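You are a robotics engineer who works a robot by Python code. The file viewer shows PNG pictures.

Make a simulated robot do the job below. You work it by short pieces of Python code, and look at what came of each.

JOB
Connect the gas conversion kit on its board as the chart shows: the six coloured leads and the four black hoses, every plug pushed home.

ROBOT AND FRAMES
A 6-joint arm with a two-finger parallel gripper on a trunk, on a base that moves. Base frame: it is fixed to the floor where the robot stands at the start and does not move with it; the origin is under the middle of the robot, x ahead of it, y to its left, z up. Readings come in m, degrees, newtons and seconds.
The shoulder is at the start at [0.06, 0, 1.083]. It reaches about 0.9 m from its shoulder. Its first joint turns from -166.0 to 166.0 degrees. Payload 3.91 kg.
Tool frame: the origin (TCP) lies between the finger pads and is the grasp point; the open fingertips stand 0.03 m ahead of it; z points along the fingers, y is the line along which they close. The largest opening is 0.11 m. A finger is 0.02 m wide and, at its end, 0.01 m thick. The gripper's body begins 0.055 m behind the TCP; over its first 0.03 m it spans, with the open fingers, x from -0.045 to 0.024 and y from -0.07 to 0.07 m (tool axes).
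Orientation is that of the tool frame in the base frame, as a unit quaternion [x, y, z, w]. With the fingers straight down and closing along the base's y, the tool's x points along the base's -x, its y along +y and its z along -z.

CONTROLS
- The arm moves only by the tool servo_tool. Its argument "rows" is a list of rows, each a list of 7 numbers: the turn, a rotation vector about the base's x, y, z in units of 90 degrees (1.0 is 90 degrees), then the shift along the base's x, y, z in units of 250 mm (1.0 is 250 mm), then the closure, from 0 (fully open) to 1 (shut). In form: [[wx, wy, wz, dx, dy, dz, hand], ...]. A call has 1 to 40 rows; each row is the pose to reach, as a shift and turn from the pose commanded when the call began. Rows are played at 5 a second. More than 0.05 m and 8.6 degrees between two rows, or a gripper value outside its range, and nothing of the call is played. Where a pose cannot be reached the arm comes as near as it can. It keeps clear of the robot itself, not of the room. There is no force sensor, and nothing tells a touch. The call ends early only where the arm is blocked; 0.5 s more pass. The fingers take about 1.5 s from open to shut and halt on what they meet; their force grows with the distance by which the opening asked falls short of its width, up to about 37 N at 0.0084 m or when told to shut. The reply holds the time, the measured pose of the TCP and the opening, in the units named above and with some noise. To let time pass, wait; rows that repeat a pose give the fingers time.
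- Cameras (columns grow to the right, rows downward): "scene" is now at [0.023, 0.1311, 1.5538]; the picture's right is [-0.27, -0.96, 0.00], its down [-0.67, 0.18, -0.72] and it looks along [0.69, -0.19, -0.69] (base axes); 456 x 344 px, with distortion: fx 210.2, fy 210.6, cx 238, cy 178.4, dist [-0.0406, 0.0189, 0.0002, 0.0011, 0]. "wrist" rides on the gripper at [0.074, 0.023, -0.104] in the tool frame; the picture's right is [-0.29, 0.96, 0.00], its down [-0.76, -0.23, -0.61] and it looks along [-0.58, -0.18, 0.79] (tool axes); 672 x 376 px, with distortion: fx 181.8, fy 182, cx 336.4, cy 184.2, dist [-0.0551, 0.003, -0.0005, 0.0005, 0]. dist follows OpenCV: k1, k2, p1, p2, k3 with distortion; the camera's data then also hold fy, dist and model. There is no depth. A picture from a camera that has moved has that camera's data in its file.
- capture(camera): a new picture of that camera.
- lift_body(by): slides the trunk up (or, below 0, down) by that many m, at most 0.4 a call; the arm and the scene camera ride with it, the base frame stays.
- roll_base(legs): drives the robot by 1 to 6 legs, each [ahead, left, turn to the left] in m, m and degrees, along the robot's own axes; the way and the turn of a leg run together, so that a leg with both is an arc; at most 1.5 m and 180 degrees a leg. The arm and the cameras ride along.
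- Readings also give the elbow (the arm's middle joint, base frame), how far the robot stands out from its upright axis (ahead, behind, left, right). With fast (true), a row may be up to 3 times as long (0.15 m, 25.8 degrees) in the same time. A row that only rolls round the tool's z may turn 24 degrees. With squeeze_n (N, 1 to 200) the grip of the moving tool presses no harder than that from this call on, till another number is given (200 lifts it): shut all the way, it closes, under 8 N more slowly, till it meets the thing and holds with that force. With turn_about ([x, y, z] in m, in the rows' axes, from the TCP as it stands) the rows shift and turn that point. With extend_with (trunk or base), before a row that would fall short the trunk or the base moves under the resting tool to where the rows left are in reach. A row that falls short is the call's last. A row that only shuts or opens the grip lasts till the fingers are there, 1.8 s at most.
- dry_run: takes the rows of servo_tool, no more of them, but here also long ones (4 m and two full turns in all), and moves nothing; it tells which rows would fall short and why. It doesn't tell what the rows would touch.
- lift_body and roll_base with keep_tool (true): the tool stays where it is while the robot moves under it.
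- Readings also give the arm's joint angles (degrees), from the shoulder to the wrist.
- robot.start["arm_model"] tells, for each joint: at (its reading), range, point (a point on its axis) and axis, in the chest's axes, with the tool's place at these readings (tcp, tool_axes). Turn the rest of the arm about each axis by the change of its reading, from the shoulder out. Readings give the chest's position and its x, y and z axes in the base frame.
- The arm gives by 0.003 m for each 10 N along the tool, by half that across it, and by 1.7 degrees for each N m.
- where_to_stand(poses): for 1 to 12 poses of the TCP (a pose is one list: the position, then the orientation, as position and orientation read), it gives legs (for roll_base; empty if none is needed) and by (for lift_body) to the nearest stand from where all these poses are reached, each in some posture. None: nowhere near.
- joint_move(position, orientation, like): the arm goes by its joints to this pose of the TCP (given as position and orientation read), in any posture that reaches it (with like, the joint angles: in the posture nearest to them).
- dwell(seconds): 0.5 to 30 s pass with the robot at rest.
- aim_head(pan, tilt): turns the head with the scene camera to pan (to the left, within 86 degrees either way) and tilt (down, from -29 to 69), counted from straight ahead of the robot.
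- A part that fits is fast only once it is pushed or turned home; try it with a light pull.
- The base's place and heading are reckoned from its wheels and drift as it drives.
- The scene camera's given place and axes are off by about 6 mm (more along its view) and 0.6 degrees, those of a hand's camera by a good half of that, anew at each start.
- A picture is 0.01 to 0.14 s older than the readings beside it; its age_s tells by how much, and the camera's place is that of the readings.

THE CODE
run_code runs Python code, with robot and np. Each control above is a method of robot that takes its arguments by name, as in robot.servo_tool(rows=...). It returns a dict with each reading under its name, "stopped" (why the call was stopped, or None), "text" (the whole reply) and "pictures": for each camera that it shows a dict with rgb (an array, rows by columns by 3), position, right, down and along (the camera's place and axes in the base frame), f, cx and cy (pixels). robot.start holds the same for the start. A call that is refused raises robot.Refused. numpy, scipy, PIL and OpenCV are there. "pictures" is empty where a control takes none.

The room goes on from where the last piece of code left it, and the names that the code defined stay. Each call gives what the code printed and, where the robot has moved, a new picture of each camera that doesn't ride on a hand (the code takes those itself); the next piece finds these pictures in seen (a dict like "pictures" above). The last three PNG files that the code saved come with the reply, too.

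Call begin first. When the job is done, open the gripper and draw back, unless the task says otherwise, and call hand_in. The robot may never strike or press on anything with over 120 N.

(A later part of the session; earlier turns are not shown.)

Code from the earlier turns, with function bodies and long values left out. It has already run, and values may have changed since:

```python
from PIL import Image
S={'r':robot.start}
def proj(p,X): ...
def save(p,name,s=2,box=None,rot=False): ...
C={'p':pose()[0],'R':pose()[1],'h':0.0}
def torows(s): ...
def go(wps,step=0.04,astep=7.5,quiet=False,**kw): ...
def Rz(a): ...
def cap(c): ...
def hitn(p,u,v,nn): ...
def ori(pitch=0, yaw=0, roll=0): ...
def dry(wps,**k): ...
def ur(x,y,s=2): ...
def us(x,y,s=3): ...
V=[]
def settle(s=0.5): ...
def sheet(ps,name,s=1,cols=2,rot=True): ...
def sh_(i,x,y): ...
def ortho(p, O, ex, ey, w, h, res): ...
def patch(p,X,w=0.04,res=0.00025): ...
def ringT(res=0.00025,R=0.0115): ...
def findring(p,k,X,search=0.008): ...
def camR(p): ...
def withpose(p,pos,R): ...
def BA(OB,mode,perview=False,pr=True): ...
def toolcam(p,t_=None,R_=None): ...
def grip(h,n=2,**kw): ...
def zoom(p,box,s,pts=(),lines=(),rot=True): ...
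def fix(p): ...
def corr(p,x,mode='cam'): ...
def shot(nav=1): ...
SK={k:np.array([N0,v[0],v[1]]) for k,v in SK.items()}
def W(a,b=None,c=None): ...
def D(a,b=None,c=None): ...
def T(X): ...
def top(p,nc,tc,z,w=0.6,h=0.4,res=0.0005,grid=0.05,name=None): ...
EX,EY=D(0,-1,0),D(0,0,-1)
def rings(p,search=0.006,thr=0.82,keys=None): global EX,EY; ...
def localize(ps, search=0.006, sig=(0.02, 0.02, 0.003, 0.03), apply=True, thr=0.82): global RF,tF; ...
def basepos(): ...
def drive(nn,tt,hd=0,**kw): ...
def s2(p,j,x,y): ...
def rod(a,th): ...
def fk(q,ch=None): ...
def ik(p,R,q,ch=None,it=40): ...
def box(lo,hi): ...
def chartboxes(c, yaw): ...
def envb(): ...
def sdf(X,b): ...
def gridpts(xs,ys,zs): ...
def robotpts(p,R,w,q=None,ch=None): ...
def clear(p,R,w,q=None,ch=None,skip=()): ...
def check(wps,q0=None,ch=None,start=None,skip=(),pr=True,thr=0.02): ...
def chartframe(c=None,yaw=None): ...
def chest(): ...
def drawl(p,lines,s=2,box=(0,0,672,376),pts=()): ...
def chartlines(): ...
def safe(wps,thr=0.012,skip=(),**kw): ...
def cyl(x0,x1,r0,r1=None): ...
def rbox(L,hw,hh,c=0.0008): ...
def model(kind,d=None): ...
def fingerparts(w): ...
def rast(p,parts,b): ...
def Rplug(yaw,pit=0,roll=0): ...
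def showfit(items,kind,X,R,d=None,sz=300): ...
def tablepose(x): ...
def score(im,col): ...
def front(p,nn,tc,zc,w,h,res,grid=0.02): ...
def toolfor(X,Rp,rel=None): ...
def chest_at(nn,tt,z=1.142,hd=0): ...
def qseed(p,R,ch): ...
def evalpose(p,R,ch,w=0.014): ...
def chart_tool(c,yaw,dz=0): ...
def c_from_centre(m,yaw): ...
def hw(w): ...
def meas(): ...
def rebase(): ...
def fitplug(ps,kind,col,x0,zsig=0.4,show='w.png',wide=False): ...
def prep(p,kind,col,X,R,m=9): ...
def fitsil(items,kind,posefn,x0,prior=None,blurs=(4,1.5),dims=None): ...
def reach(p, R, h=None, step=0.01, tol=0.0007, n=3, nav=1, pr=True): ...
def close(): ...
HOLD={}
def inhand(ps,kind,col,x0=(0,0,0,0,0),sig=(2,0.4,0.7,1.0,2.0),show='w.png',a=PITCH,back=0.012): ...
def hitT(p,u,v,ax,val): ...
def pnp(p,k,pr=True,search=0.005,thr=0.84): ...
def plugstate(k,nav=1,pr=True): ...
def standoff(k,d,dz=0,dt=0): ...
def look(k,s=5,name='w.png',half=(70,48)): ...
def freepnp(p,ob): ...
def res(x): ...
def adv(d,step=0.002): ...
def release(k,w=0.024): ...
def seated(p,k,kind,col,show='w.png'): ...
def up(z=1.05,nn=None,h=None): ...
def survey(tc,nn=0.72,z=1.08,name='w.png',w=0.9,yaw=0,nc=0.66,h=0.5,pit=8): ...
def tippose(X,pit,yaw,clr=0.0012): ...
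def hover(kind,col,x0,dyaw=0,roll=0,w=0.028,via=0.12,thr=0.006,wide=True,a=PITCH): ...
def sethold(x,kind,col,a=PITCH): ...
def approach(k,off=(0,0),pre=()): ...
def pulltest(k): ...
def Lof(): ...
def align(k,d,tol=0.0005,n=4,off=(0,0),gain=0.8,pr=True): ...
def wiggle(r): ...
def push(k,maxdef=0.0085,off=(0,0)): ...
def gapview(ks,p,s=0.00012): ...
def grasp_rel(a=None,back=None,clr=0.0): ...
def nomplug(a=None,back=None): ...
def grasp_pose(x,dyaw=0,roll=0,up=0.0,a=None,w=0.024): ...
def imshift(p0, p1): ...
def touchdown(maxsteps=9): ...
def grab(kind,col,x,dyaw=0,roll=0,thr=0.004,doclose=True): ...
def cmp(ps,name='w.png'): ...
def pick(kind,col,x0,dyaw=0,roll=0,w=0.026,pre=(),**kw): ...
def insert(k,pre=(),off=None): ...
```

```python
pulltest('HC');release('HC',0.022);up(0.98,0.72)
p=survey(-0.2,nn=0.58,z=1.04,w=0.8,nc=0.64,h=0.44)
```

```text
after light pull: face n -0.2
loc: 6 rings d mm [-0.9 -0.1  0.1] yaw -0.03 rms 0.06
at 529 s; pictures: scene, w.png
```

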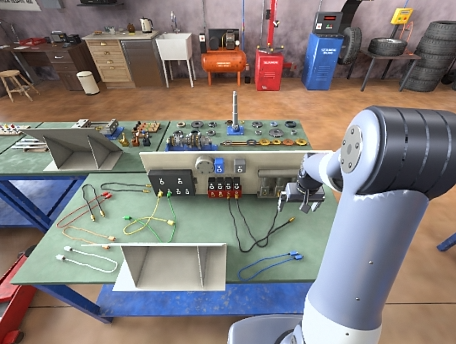

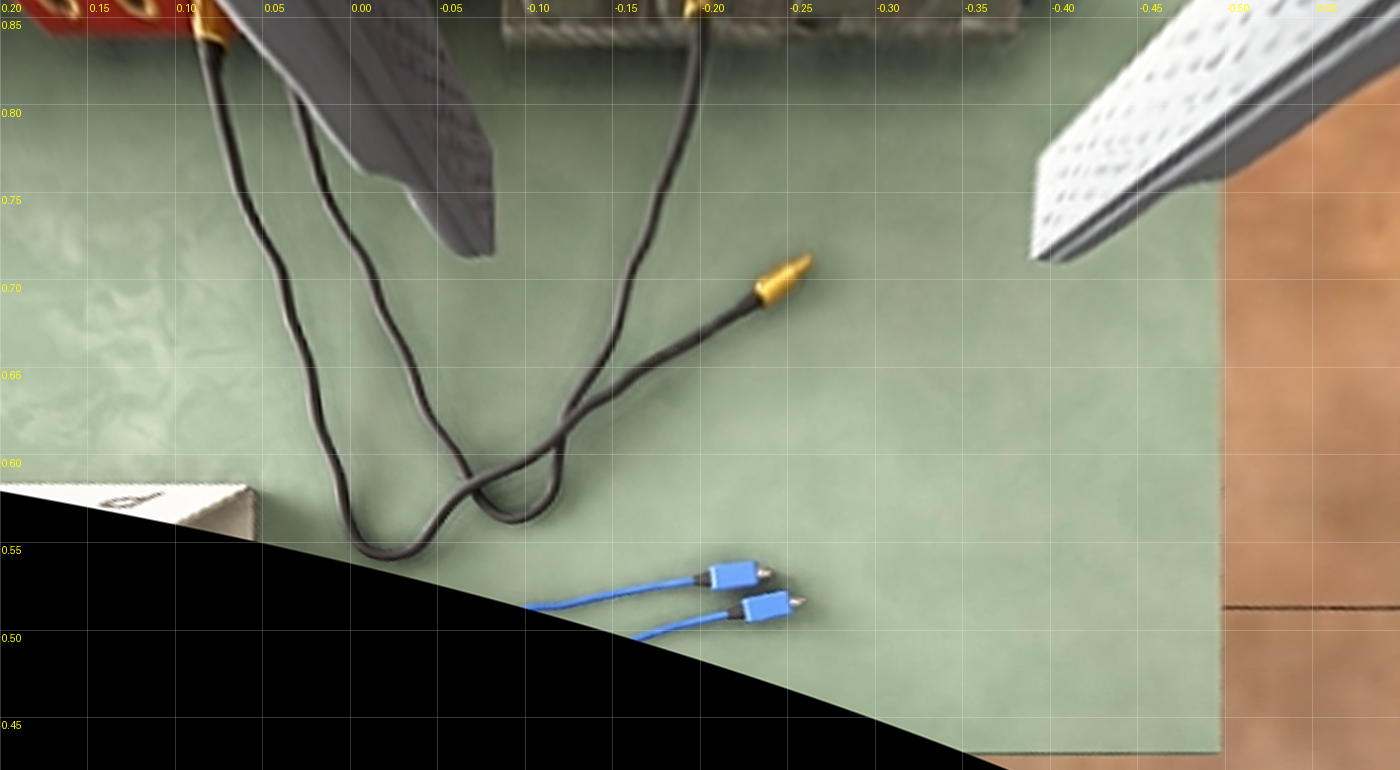

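```python
DONE=['C1','C2','M2','HD','HC']
_envb=envb
def envb():
    E=_envb()
    if DONE: E['plugs']=[box(SK[k]+[-0.045,-0.007,-0.007],SK[k]+[0,0.007,0.007]) for k in DONE]
    return E
x=pick('hose','brass',[706,-253,787,-56,0],w=0.026)
if S['r']['width']>0.011 and C['h']==1.0:
    Image.open('w.png').save('g.png')
    ok=insert('M4',pre=[(W(0.70,-0.28,0.90),ori(26,-35),1.0),(W(0.73,-0.33,0.90),ori(26,-5),1.0)])
```

```text
too few rings 0
plug [ 703.2 -251.8  787.   -54.9   -0.1] cost 3.0
plug [ 703.2 -251.8  786.9  -54.8   -0.1] cost 3.0
 reach err [ 0.  -0.6 -1.3] [ 0.3 -0.1 -0.5]
 reach err [-0.1  0.4  1.2] [-0.   0.2  0. ]
touch 4.0:(-0.16,1.42) 3.7:(0.10,1.43) 3.0:(0.84,-1.01) 1.3:(-0.00,1.57) 0.6:(0.00,1.69) -0.3:(0.37,0.47) -0.4:(0.27,-0.38) -0.6:(0.01,0.01) -0.6:(-0.01,0.05)
inhand [ 0.21  0.25 -0.01 -0.46 -0.06] cost 3.7
width 0.0117
inhand [ 0.65 -0.05 -0.02  0.1   0.04] cost 4.4
lifted, width 0.0115
loc: 2 rings d mm [1.3 0.8 0.2] yaw -0.01 rms 0.04
face n -41.9 | tip t -1.15 z 2.46 | yaw 0.3 pitch 0.0  [M1 M3] shift [0. 0. 0.] sd [0.8 0.4 0.6] rms 0.1
face n -24.5 | tip t 0.02 z 0.04 | yaw 0.3 pitch 0.0  [M1 M3] shift [-1.  -0.  -0.7] sd [0.9 0.4 0.6] rms 0.1
face n -24.5 | tip t 0.01 z 0.04 | yaw 0.3 pitch 0.0  [M1 M3] shift [-1.  -0.  -0.7] sd [0.9 0.4 0.6] rms 0.1
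face n -14.5 | tip t -0.03 z -0.82 | yaw 0.3 pitch -0.0  [M1 M3] shift [-0.7  0.3  0.5] sd [0.8 0.4 0.6] rms 0.1
MISS -12.8(3.6|0.1,-2.1) w0.0:-12.9(4.2|0.2,-2.0) w1.1:-12.9(4.2|0.2,-0.9) w1.9:-13.0(4.3|-0.8,0.4) w2.7:-12.7(4.0|-1.9,0.8)
ok False width 0.0115
at 595 s; pictures: scene, w.png, g.png, h.png
```

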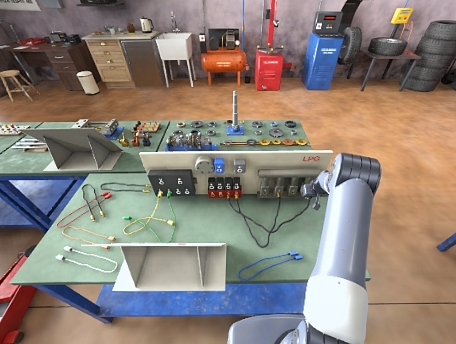

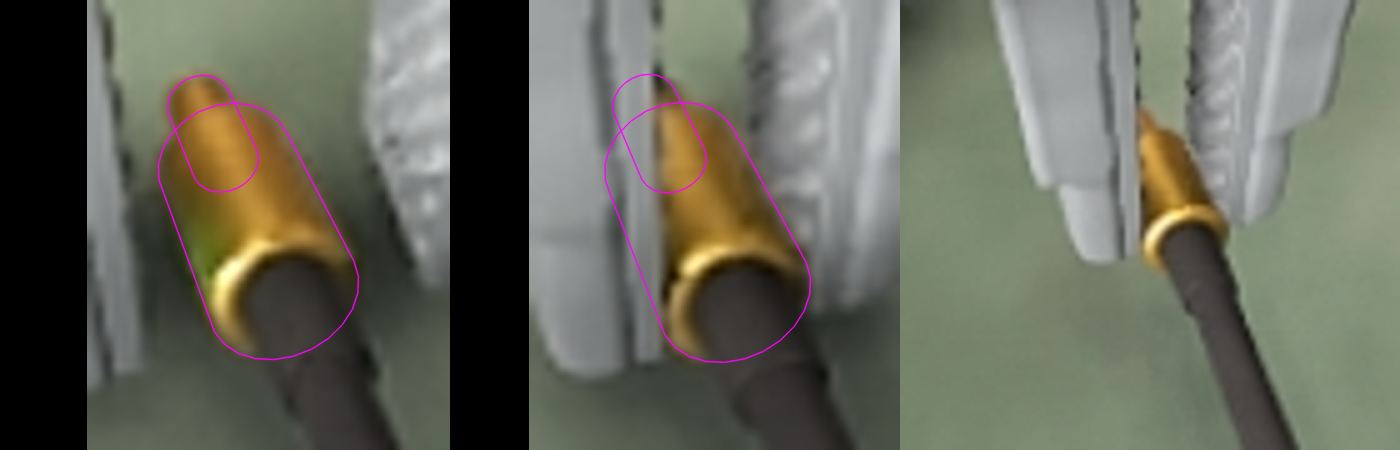

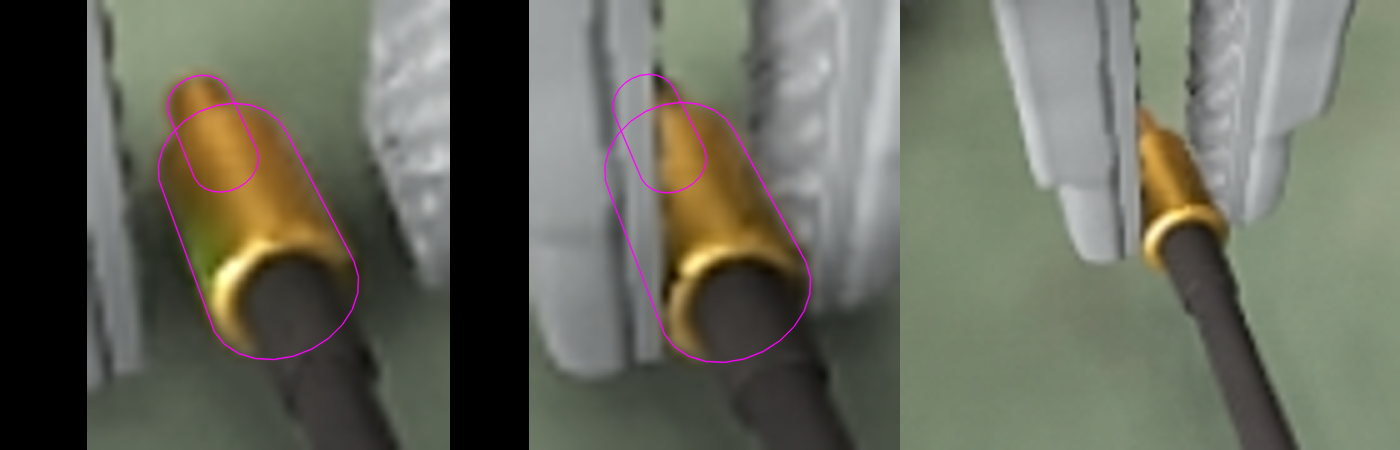

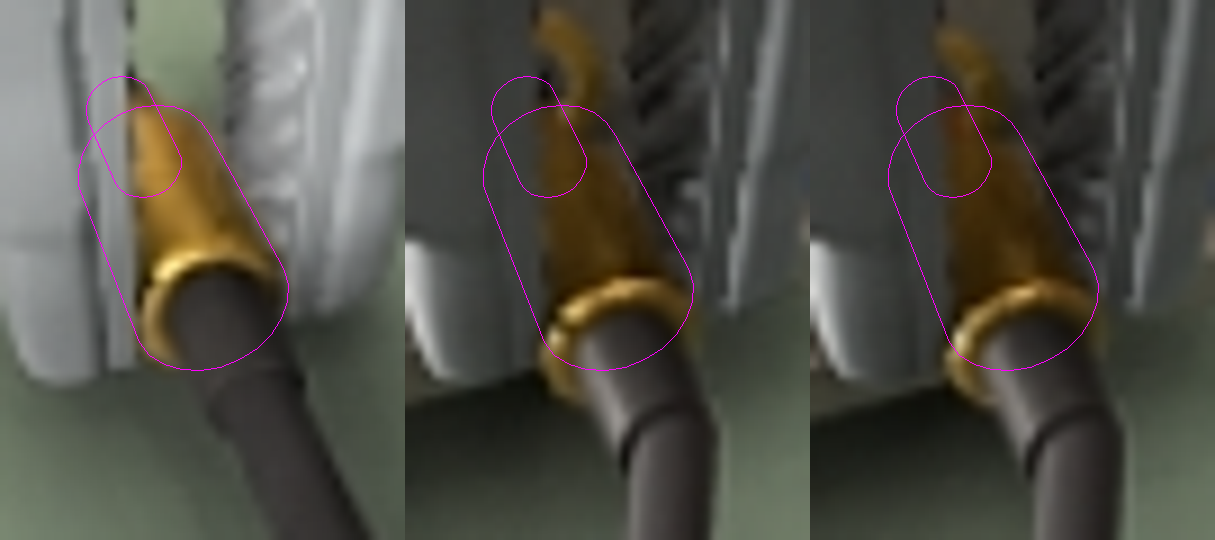

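```python
def laydown(x,w=0.026,pre=()):
    x=np.array(x,float)
    safe(list(pre)+[(*grasp_pose(x,0,0,0.03),1.0),(*grasp_pose(x,0,0,0.005),1.0,0.006)],thr=0.0,step=0.015,astep=5,quiet=True)
    go([(None,None,hw(0.012)),(None,None,hw(0.018)),(None,None,hw(w)),(None,None,hw(w))],quiet=True)
    go([(C['p']+[0,0,0.028],None,None,0.01)],quiet=True);settle();p=shot(2);return p
p=laydown([745,-305,787,-35,0],pre=[(C['p']+D(-0.04,0,0.01),None,1.0)])
x=fitplug([p],'hose','brass',[745,-305,787,-35,0],wide=True);zoom(p,(236,40,436,190),4).save('w2.png')
```

```text
plug [ 732.1 -301.5  786.9  -66.2   -0.1] cost 3.2
at 606 s; pictures: scene, w.png, w2.png
```

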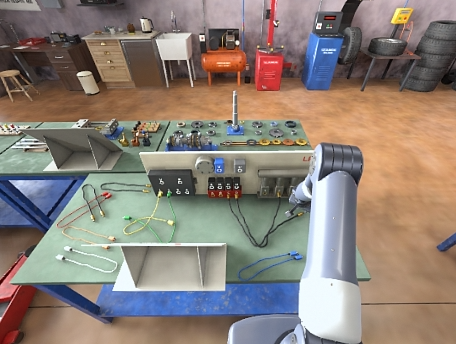

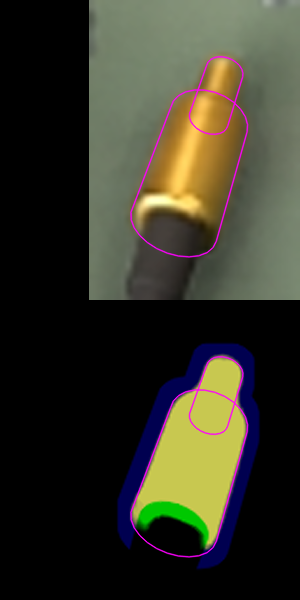

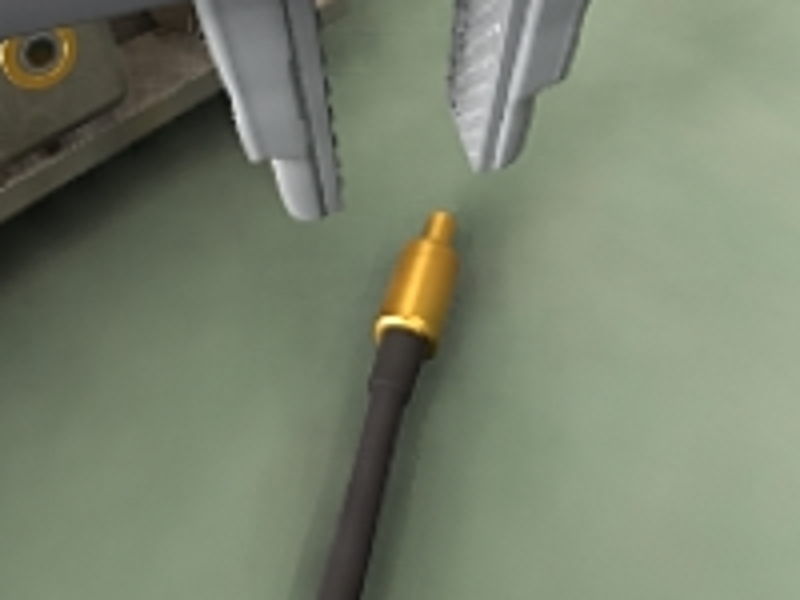

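```python
def slip(p=None,show='h.png'):
    p=p or V[-1];x0=HOLD['x'].copy();k,c=HOLD['kind'],HOLD['col']
    a=inhand([HOLD['pic']],k,c,x0=x0,sig=(0.1,0.1,5,0.1,0.1),show=None);b=inhand([p],k,c,x0=x0,sig=(0.1,0.1,5,0.1,0.1),show=None)
    sethold(x0,k,c);print('slip z %.1f'%(b[2]-a[2]));cmp([HOLD['pic'],p],show);return b[2]-a[2]
x=pick('hose','brass',x,w=0.026,via=0.05)
slip()
```

```text
too few rings 1
plug [ 732.5 -302.1  786.9  -66.2   -0.2] cost 3.1
plug [ 732.5 -302.1  786.9  -66.2   -0.2] cost 3.2
 reach err [-1.2  1.8  0.9] [-0.1 -0.3 -0.1]
 reach err [ 0.   0.8 -1.7] [ 0.1  0.3 -0.2]
touch 1.5:(0.64,-0.08) 1.2:(0.25,1.14) -0.8:(-1.21,2.15) -0.8:(-0.06,0.14) -0.8:(-0.04,0.09)
inhand [-0.49 -0.63  0.    0.77 -0.08] cost 3.5
width 0.0118
inhand [-0.47 -0.05 -0.02  0.11  0.05] cost 3.9
lifted, width 0.0118
inhand [-0.48 -0.09 -0.95  0.15  0.  ] cost 2.9
inhand [-0.47 -0.08 -1.03  0.14 -0.  ] cost 2.9
slip z -0.1
at 621 s; pictures: scene, h0.png, w.png, h.png
```

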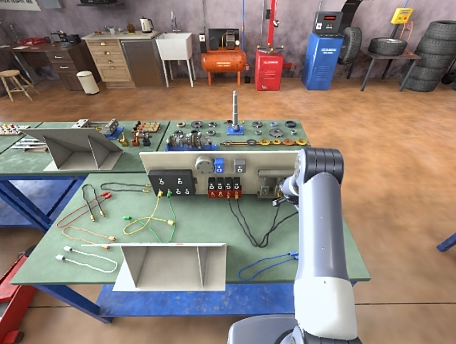

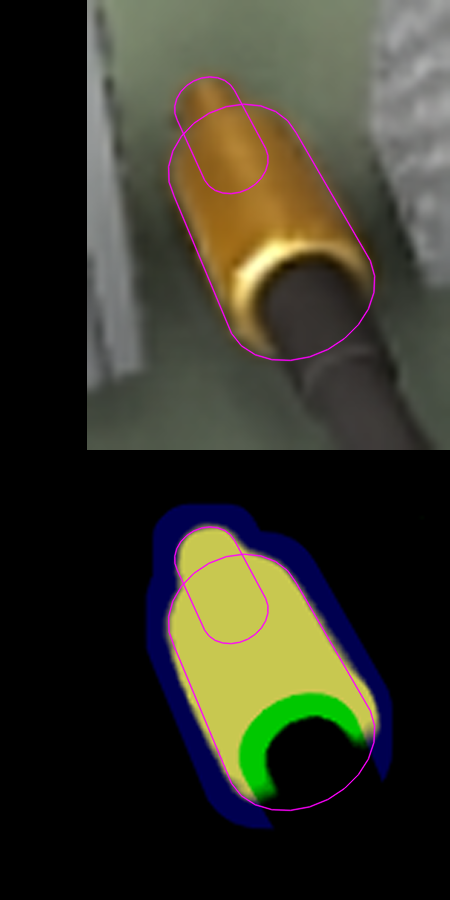

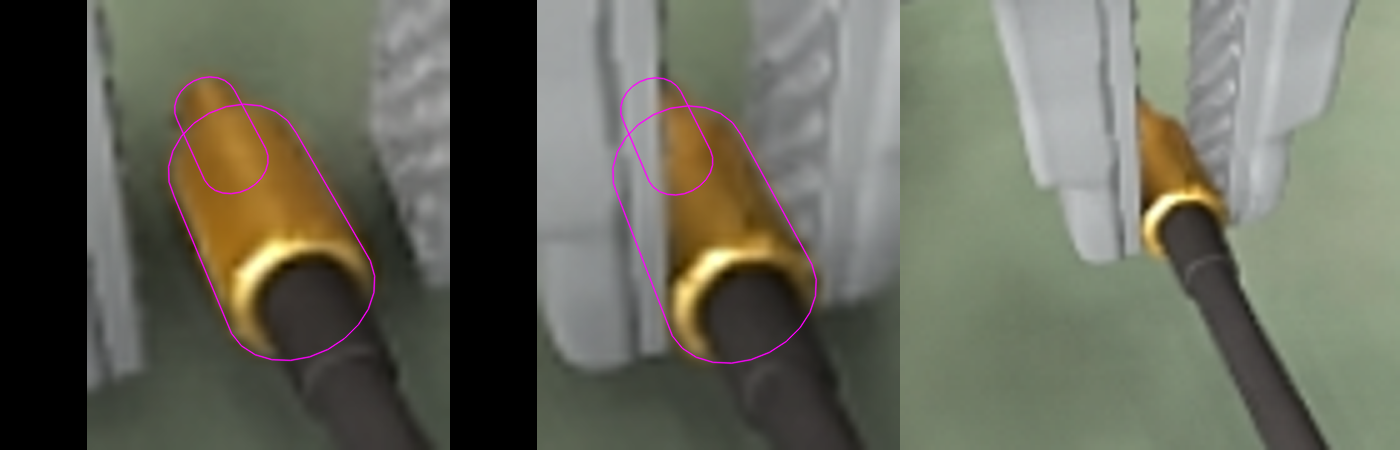

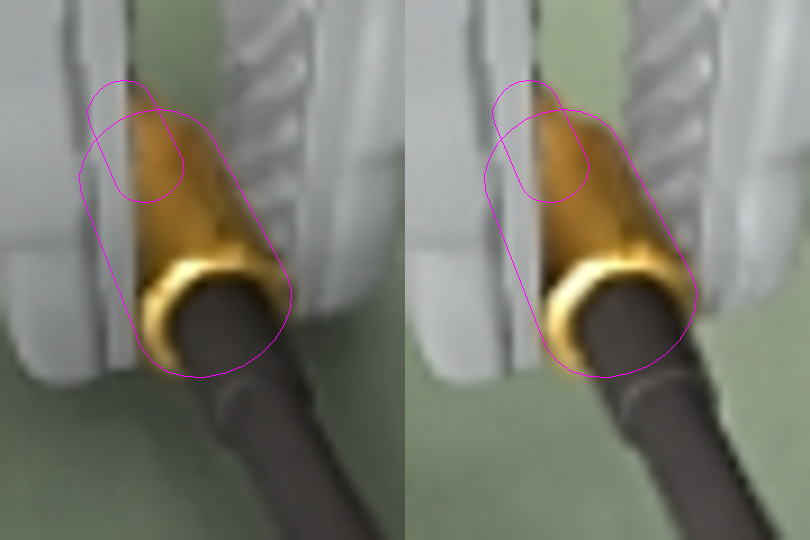

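```python
sethold((-0.4,-0.1,-0.6,0.15,0),'hose','brass')
ok=insert('M4',pre=[(W(0.72,-0.30,0.89),ori(26,-35),1.0),(W(0.74,-0.33,0.89),ori(26,-5),1.0)],off=(0,0))
```

```text
loc: 2 rings d mm [ 0.9  0.3 -0. ] yaw -0.01 rms 0.02
face n -38.6 | tip t -1.25 z -0.84 | yaw -0.2 pitch 0.1  [M1 M3] shift [-0. -0.  0.] sd [0.8 0.4 0.5] rms 0.0
face n -24.1 | tip t -0.59 z -0.29 | yaw -0.2 pitch 0.0  [M1 M3] shift [ 0.2 -0.3  0.1] sd [0.8 0.4 0.6] rms 0.0
face n -24.1 | tip t -0.59 z -0.28 | yaw -0.2 pitch 0.0  [M1 M3] shift [ 0.2 -0.3  0.1] sd [0.8 0.4 0.6] rms 0.0
face n -17.1 | tip t 0.30 z 0.76 | yaw -0.3 pitch 0.0  [M1 M3] shift [ 0.7  0.4 -0.5] sd [0.8 0.4 0.6] rms 0.1
face n -13.7 | tip t 0.34 z -0.42 | yaw -0.2 pitch 0.1  [M1 M3] shift [ 1.  -0.3  0.4] sd [0.8 0.4 0.6] rms 0.1
face n -15.1 | tip t 0.44 z -0.34 | yaw -0.3 pitch 0.0  [M1 M3] shift [0.5 0.3 1.1] sd [0.8 0.4 0.6] rms 0.1
push face(defl|t,z): -9.7(0.5|0.2,-0.4) -7.3(0.6|0.3,-0.4) -5.9(2.2|0.2,-0.5) -4.8(4.1|0.3,-0.7) -0.5(2.8|0.3,-0.6) 0.0(4.1|0.2,-0.5) 0.1(5.8|0.2,-0.5) 0.2(7.5|0.3,-0.6)
unloaded face n 0.4
ok True width 0.0118
at 645 s; pictures: scene, w.png, h.png
```

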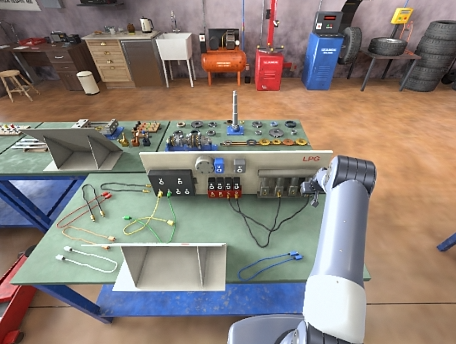

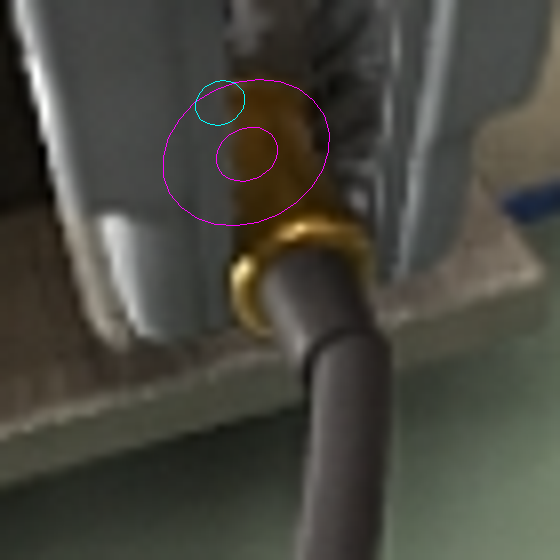

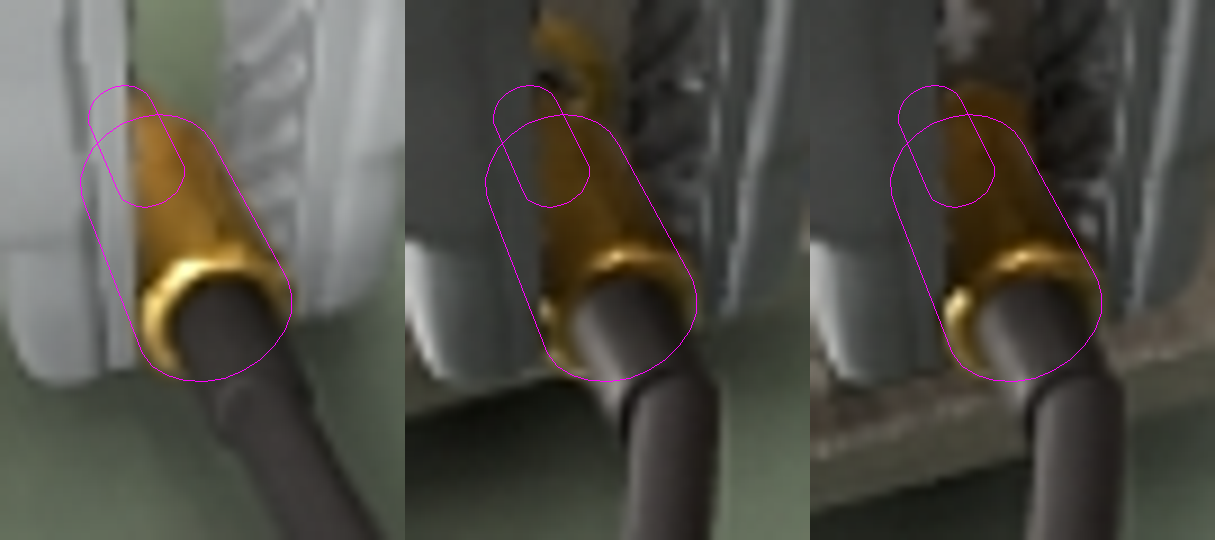

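```python
pulltest('M4');release('M4');DONE.append('M4');up(1.0,0.72)
safe([(W(0.62,-0.14,1.2),ori(12,0),0.7)],quiet=True)
save(cap('scene'),'s.png',4,(100,150,400,290))
drive(0.11,0.68)
safe([(W(0.66,0.55,1.1),ori(15,0),0.0)],quiet=True);settle();localize([shot()],0.02)
p=survey(0.66,nn=0.74,z=1.1,w=0.6,nc=0.76,h=0.5,pit=12)
```

```text
after light pull: face n 0.4
base (array([0.111 , 0.6763]), np.float64(-1.025938292834189)) None tcp [0.6456 0.6676 1.2004]
loc: 2 rings d mm [-3.5 -3.   0.3] yaw -0.21 rms 0.03
too few rings 1
at 663 s; pictures: scene, s.png, w.png
```

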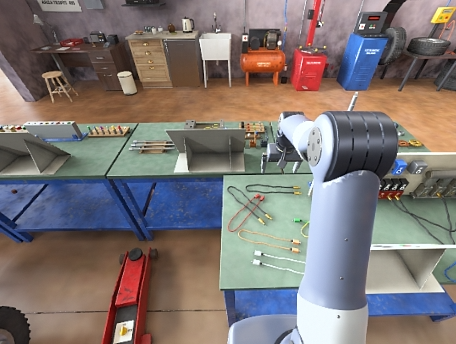

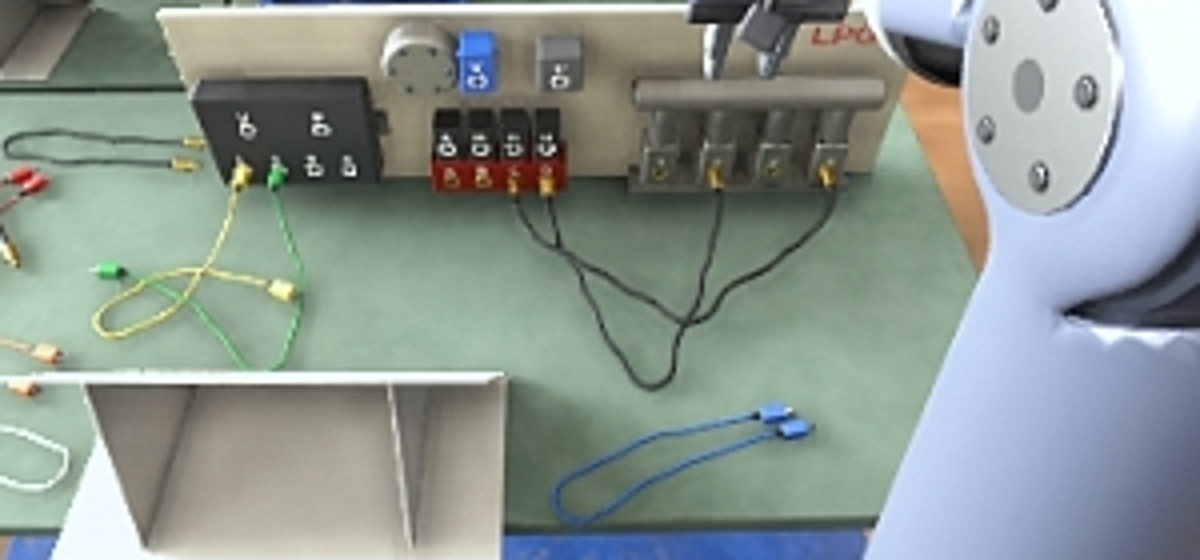

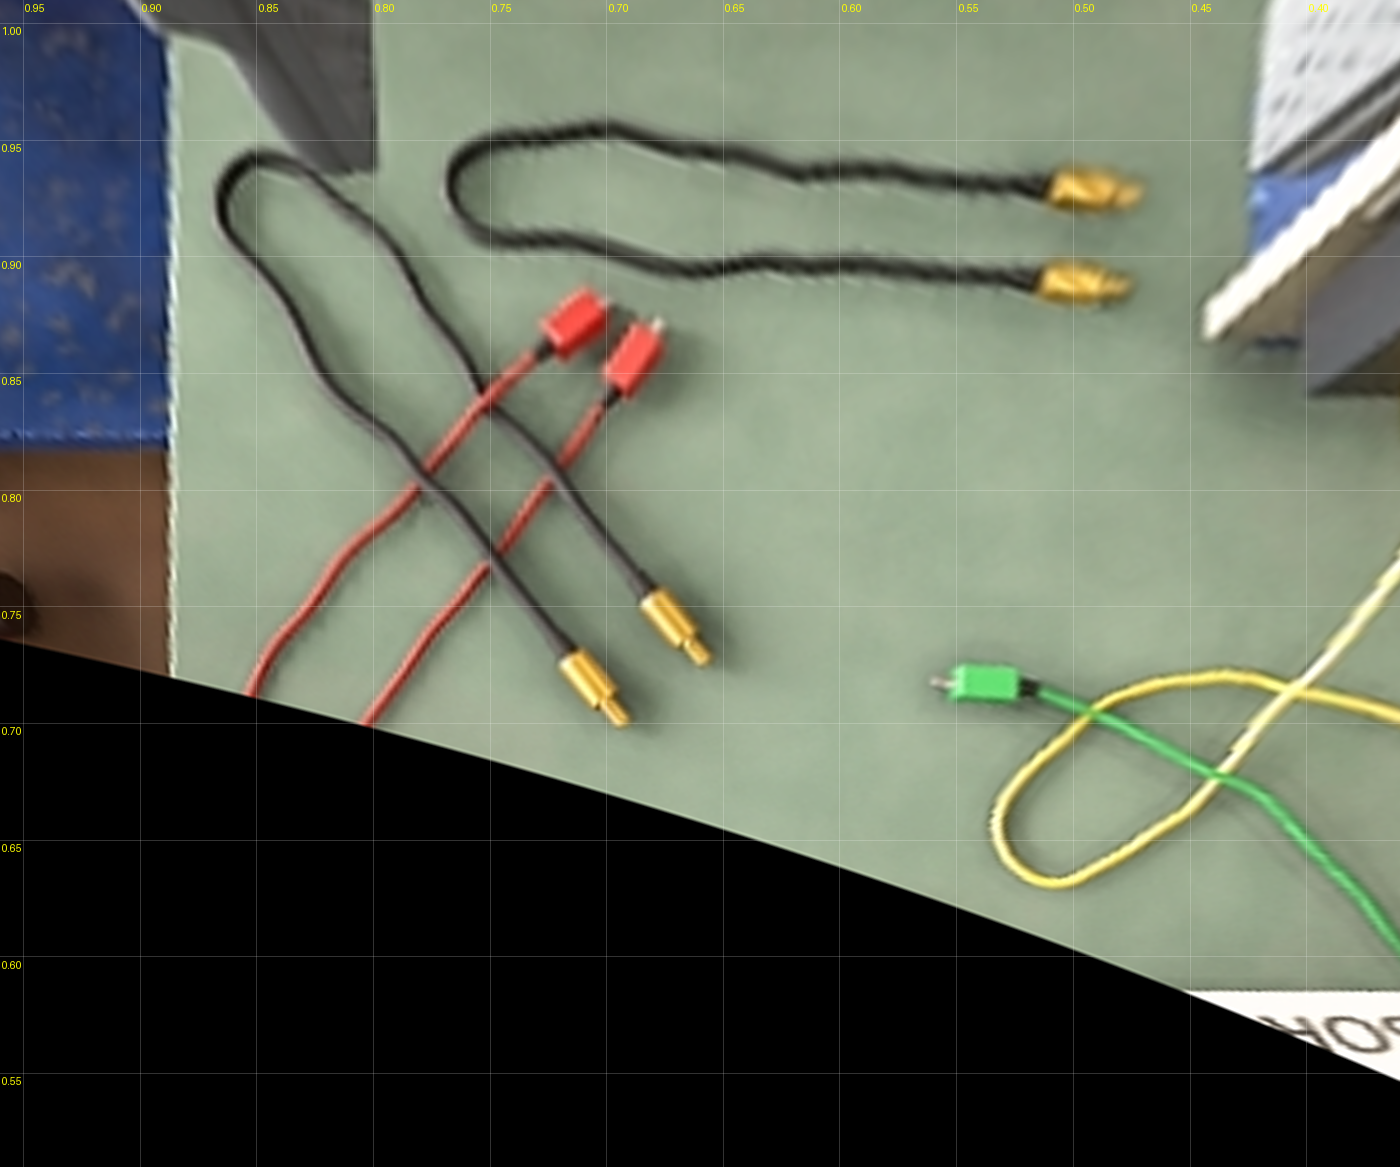

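```python
x0=np.array([709,699,787,-141,0.])
pre=[(W(0.70,0.68,1.0),ori(15,-70),0.7)]
check(pre+[(*grasp_pose(x0,0,0,0.12),0.75),(*grasp_pose(x0),0.75)])
x=pick('hose','brass',x0,pre=pre,w=0.026);slip()
```

```text
ikerr 0.0000 jump 6 lim 17 q [-10.  85.  37. -13.  81. 155.] {'finger/table': 0}
too few rings 0
plug [ 708.2  702.3  786.9 -141.4   -0.2] cost 3.8
plug [ 708.2  702.3  786.9 -141.3   -0.2] cost 3.8
 reach err [-0.2  0.5 -1.4] [0.1 0.1 0.2]
 reach err [-0.4 -1.   0.3] [-0.1 -0.3  0.1]
touch 1.5:(-0.27,1.35) 1.3:(1.32,0.99) -0.4:(-0.97,1.46) -0.8:(0.50,0.46) -0.8:(-0.11,0.07) -0.8:(0.05,0.04)
inhand [ 0.08 -0.6  -0.    1.75 -0.09] cost 4.4
width 0.0123
inhand [ 0.53 -0.16  0.02  0.21 -0.12] cost 7.4
lifted, width 0.0123
inhand [ 0.3  -0.13  1.66  0.17 -0.  ] cost 6.5
inhand [ 0.3  -0.13  1.81  0.16 -0.  ] cost 6.7
slip z 0.2
at 684 s; pictures: scene, h0.png, w.png, h.png
```

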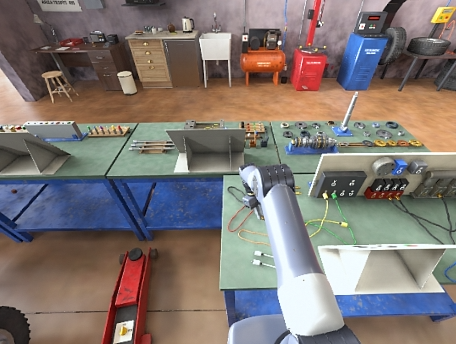

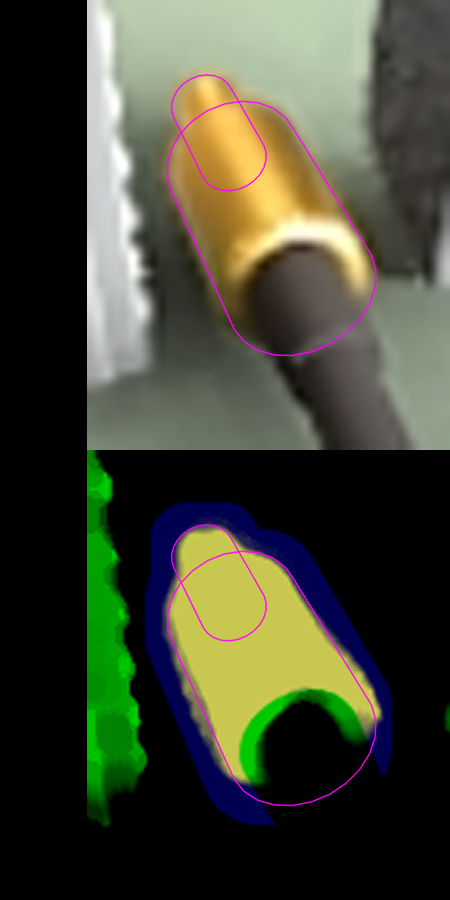

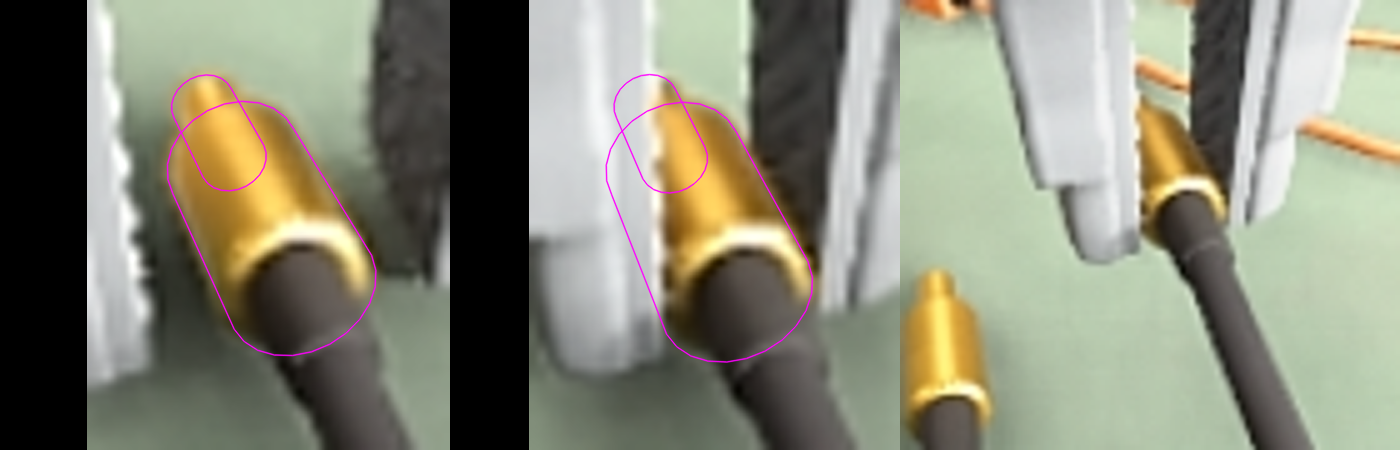

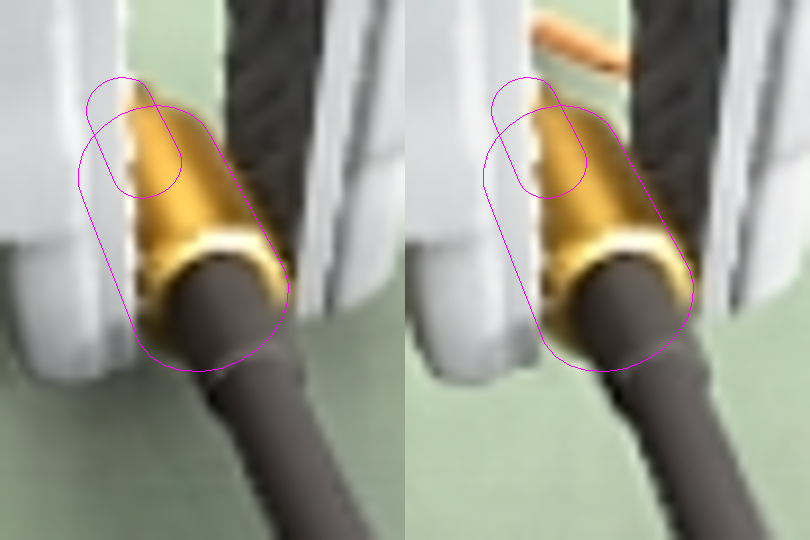

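```python
sethold((1.2,-0.1,0,0.15,-3.1),'hose','brass')
safe([(W(0.72,0.71,0.95),ori(26,-130),1.0),(W(0.73,0.72,1.12),ori(26,-70),1.0),(W(0.72,0.68,1.3),ori(26,-10),1.0),(W(0.74,0.64,1.42),ori(26,0),1.0)],thr=0.0,step=0.02,astep=5);settle(1.5)
p=shot(2);cmp([HOLD['pic'],p],'h.png');sa=cap('scene');save(sa,'s.png',3)
```

```text
t=692 p [0.873  0.4072 1.4207] err mm [-1.8 -1.7  0.1] deg [ 0.2 -0.1  0.1] w 0.0122 J [3.5, 31.6, 0.0, 29.2, 2.2, 93.4, -3.9]
at 696 s; pictures: scene, h.png, s.png
```

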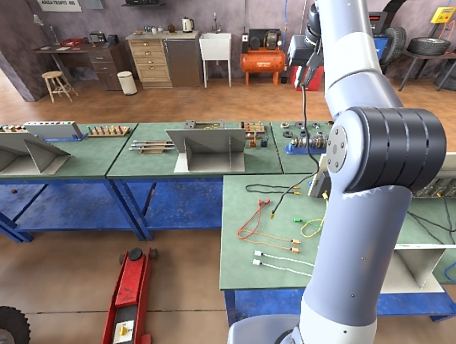

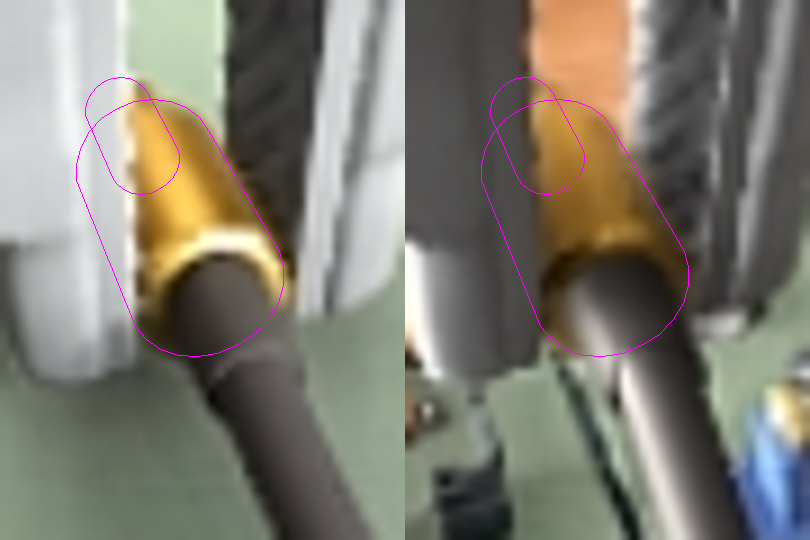

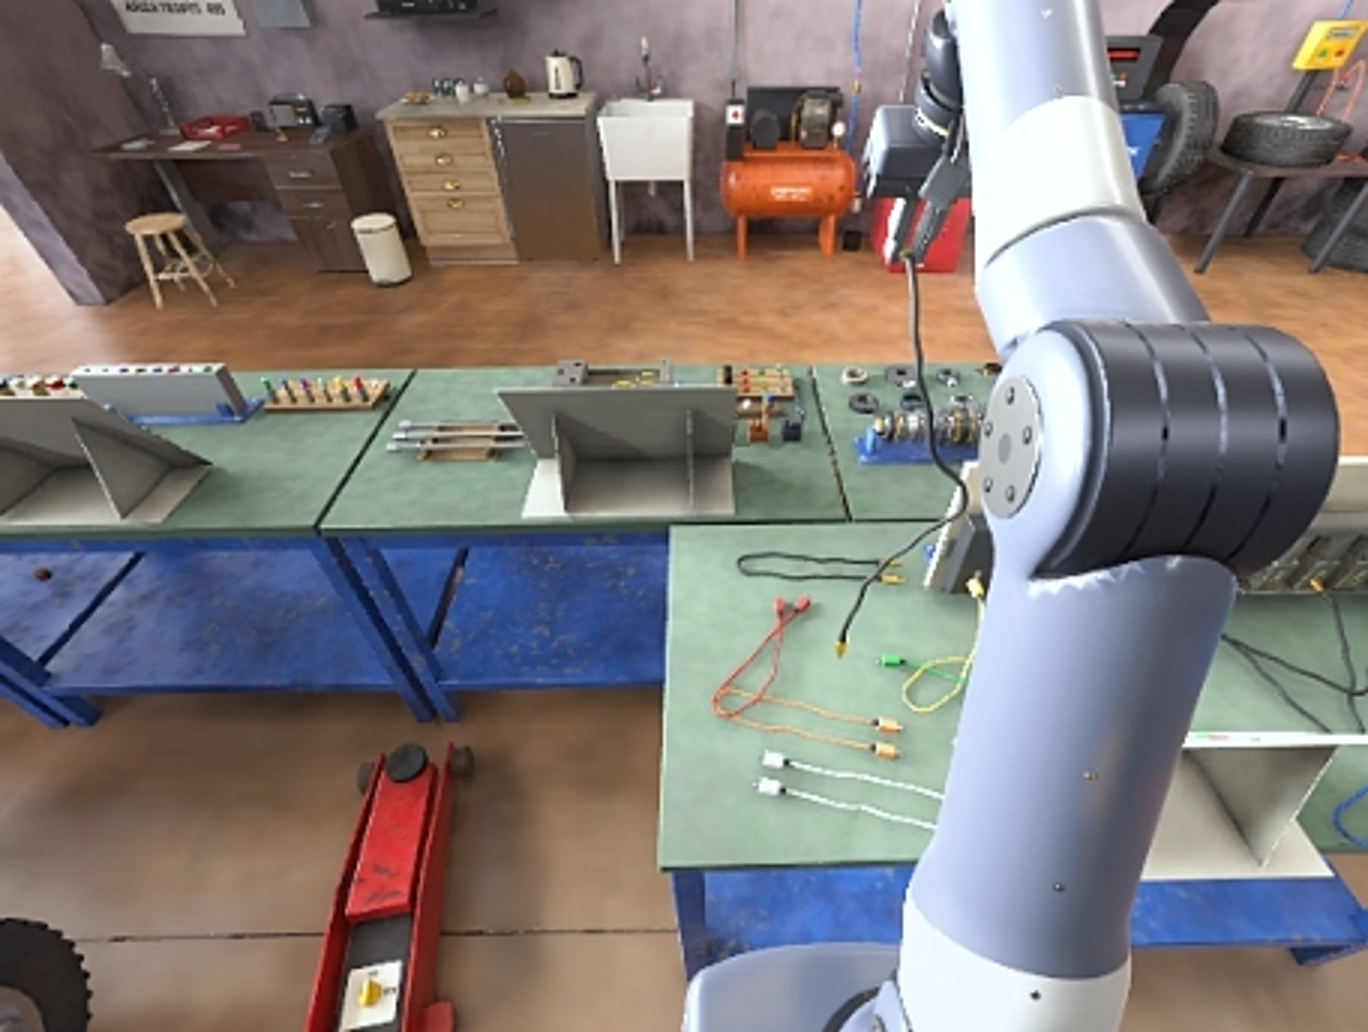

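```python
drive(0.105,-0.02);settle(1.0)
safe([(W(0.745,0.15,1.40),ori(26,0),1.0)],step=0.015);settle(2.0)
sa=cap('scene')
safe([(W(0.745,0.15,1.31),ori(26,0),1.0)],step=0.012);settle(1.0)
sb=cap('scene');Image.fromarray(np.hstack([np.array(zoom(q,(130,110,300,270),4,rot=False)) for q in(sa,sb)])).save('s.png')
```

```text
base (array([ 0.1134, -0.0086]), np.float64(-0.014436074038524538)) None tcp [ 0.7344 -0.0351  1.4201]
t=708 p [ 0.7454 -0.0626  1.4013] err mm [-0.1  1.2  0.7] deg [0.1 0.1 0.3] w 0.0122 J [-18.1, 37.5, 0.0, 23.3, -7.5, 94.2, 15.4]
t=713 p [ 0.7474 -0.0616  1.3097] err mm [ 1.9  2.2 -0.9] deg [ 0.  -0.   0.3] w 0.0122 J [-18.2, 32.8, 0.0, 46.8, -7.8, 75.6, 18.0]
at 715 s; pictures: scene, s.png
```

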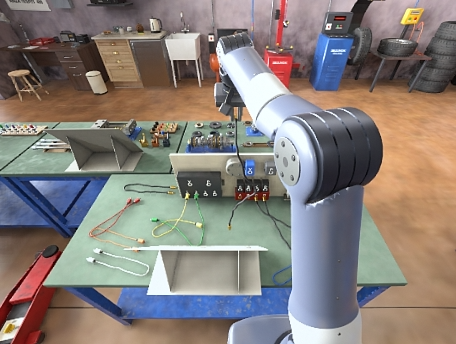

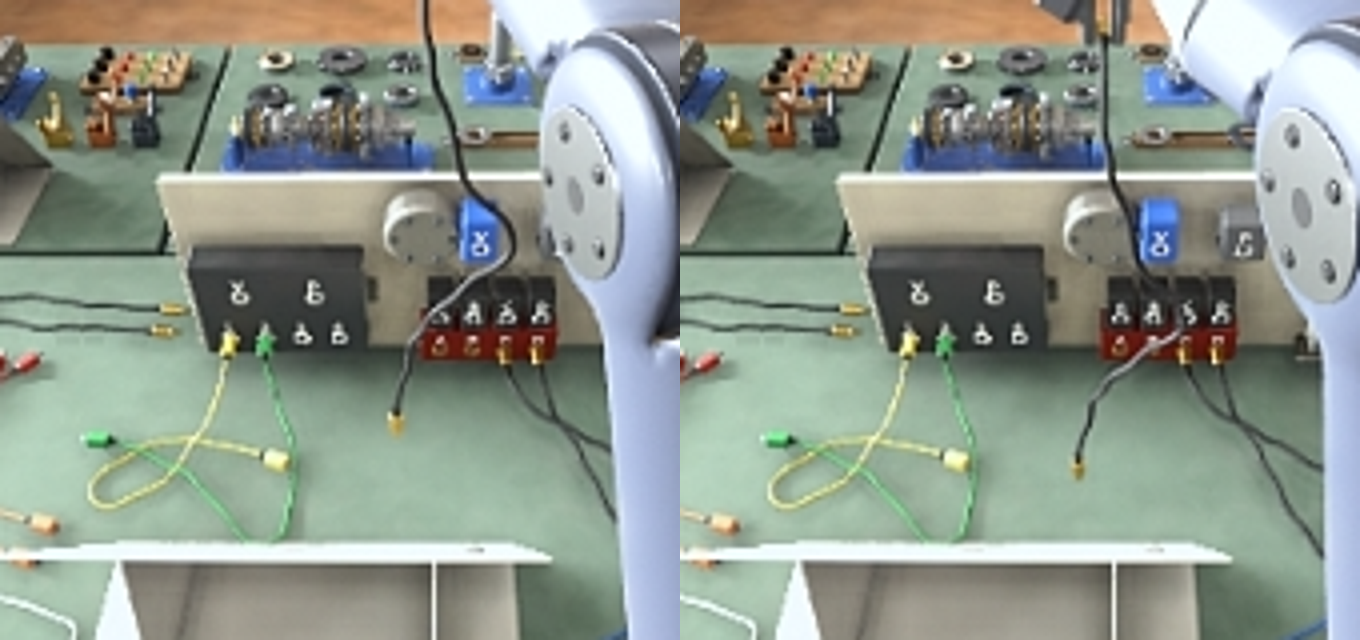

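```python
ok=insert('M3',pre=[(W(0.745,0.11,1.25),None,1.0),(W(0.745,-0.05,1.12),None,1.0),(W(0.74,-0.22,0.96),None,1.0)],off=(0,-0.0003))
```

```text
too few rings 1
face n -40.5 | tip t 1.43 z -1.00 | yaw 0.0 pitch -0.1  [M1] shift [-0.3  0.3 -0.2] sd [1.2 0.9 0.8] rms 0.1
face n -23.7 | tip t 0.88 z -1.22 | yaw 0.0 pitch -0.2  [M1] shift [-0.8  0.5 -0.9] sd [1.3 1.  0.9] rms 0.1
face n -23.7 | tip t 0.87 z -1.22 | yaw 0.0 pitch -0.2  [M1] shift [-0.8  0.5 -0.9] sd [1.3 1.  0.9] rms 0.1
face n -16.0 | tip t -0.22 z 0.02 | yaw 0.1 pitch -0.2  [M1] shift [-0.9  0.5 -0.9] sd [1.3 1.  0.9] rms 0.1
push face(defl|t,z): -10.1(0.9|-0.5,-0.2) -10.3(3.6|-0.7,-0.1) -10.4(6.7|-0.7,-0.1) -9.8(8.9|-0.4,-0.7)
unloaded face n -10.1
ok False width 0.0122
at 734 s; pictures: scene, w.png, h.png
```

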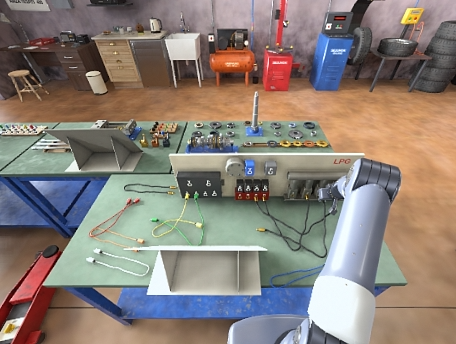

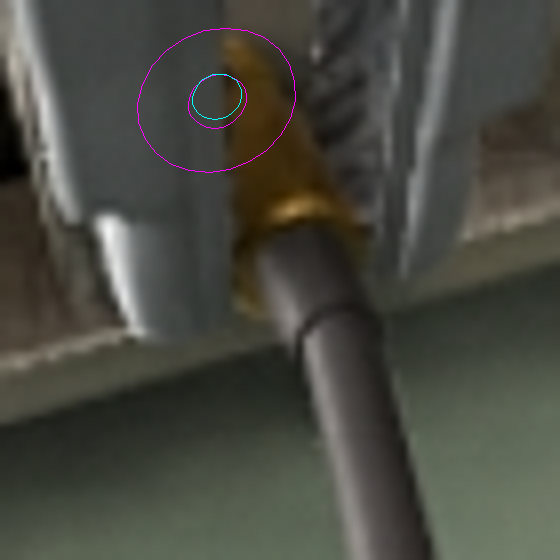

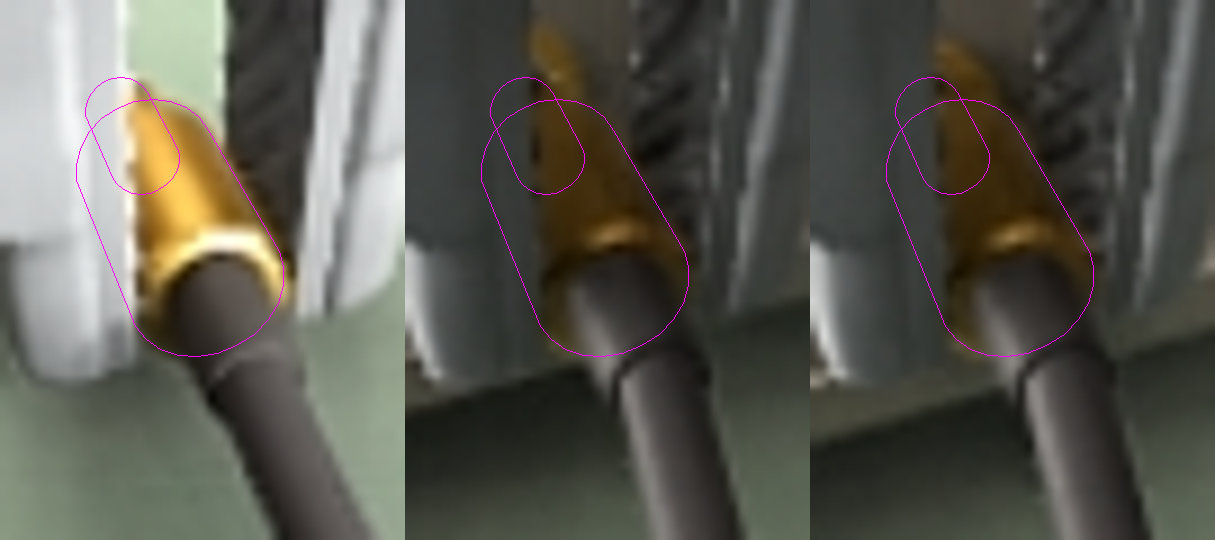

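```python
go([(C['p']+D(-0.03,0,0),None,1.0,0.008)],quiet=True);settle()
LAB=np.array([0,0,0.0185]);cand={k:[] for k in SK}
for i,p in enumerate(V[:75]):
    ob=rings(p,0.014,0.85)
    if len(ob)<3: continue
    q=freepnp(p,ob);ob=rings(q,0.003,0.87)
    if len(ob)<3: continue
    for k,uv,sc,X in ob:
        c=W(X+LAB);u=proj(q,np.array([c,c+EX*0.001,c+EY*0.001]));r_=min(np.linalg.norm(u[1]-u[0]),np.linalg.norm(u[2]-u[0]))
        b=(int(u[0,0])-8,int(u[0,1])-8,int(u[0,0])+9,int(u[0,1])+9)
        if min(b)<0 or b[2]>672 or b[3]>376 or rast(toolcam(p),fingerparts(p['w']),b).max()>0: continue
        cand[k].append((r_,ortho(q,c,EX,EY,0.01825,0.01525,0.00025).astype(np.float32)))
def labg(im): return im.min(2)
TM={}
for k,L in cand.items():
    L=sorted(L,key=lambda a:-a[0])[:5];g=[labg(a[1]) for a in L];g=[(a-a.mean())/a.std() for a in g]
    if g: TM[k]=np.median(g,0).astype(np.float32)
print({k:(len(L),round(max([a[0] for a in L] or [0]),2)) for k,L in cand.items()})
ims=[np.clip(TM[k]*60+80,0,255).astype(np.uint8) for k in TM];ims+= [ims[0]*0]*(20-len(ims))
Image.fromarray(np.vstack([np.hstack(ims[:10]),np.hstack(ims[10:])])).resize((1460,244)).save('w.png')
```

```text
{'HA': (29, np.float64(0.87)), 'HB': (16, np.float64(0.88)), 'HC': (15, np.float64(0.6)), 'HD': (10, np.float64(0.68)), 'RA': (28, np.float64(1.21)), 'RB': (27, np.float64(0.96)), 'RC': (26, np.float64(0.74)), 'RD': (23, np.float64(0.67)), 'M1': (3, np.float64(0.87)), 'M2': (7, np.float64(0.98)), 'M3': (7, np.float64(1.09)), 'M4': (4, np.float64(0.77)), 'P': (21, np.float64(0.38)), 'V': (13, np.float64(1.13)), 'C4': (23, np.float64(0.8)), 'C3': (21, np.float64(0.92)), 'C2': (6, np.float64(0.93)), 'C1': (2, np.float64(0.55)), 'CP': (11, np.float64(0.9)), 'CV': (5, np.float64(0.98))}
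at 736 s; pictures: scene, w.png
```

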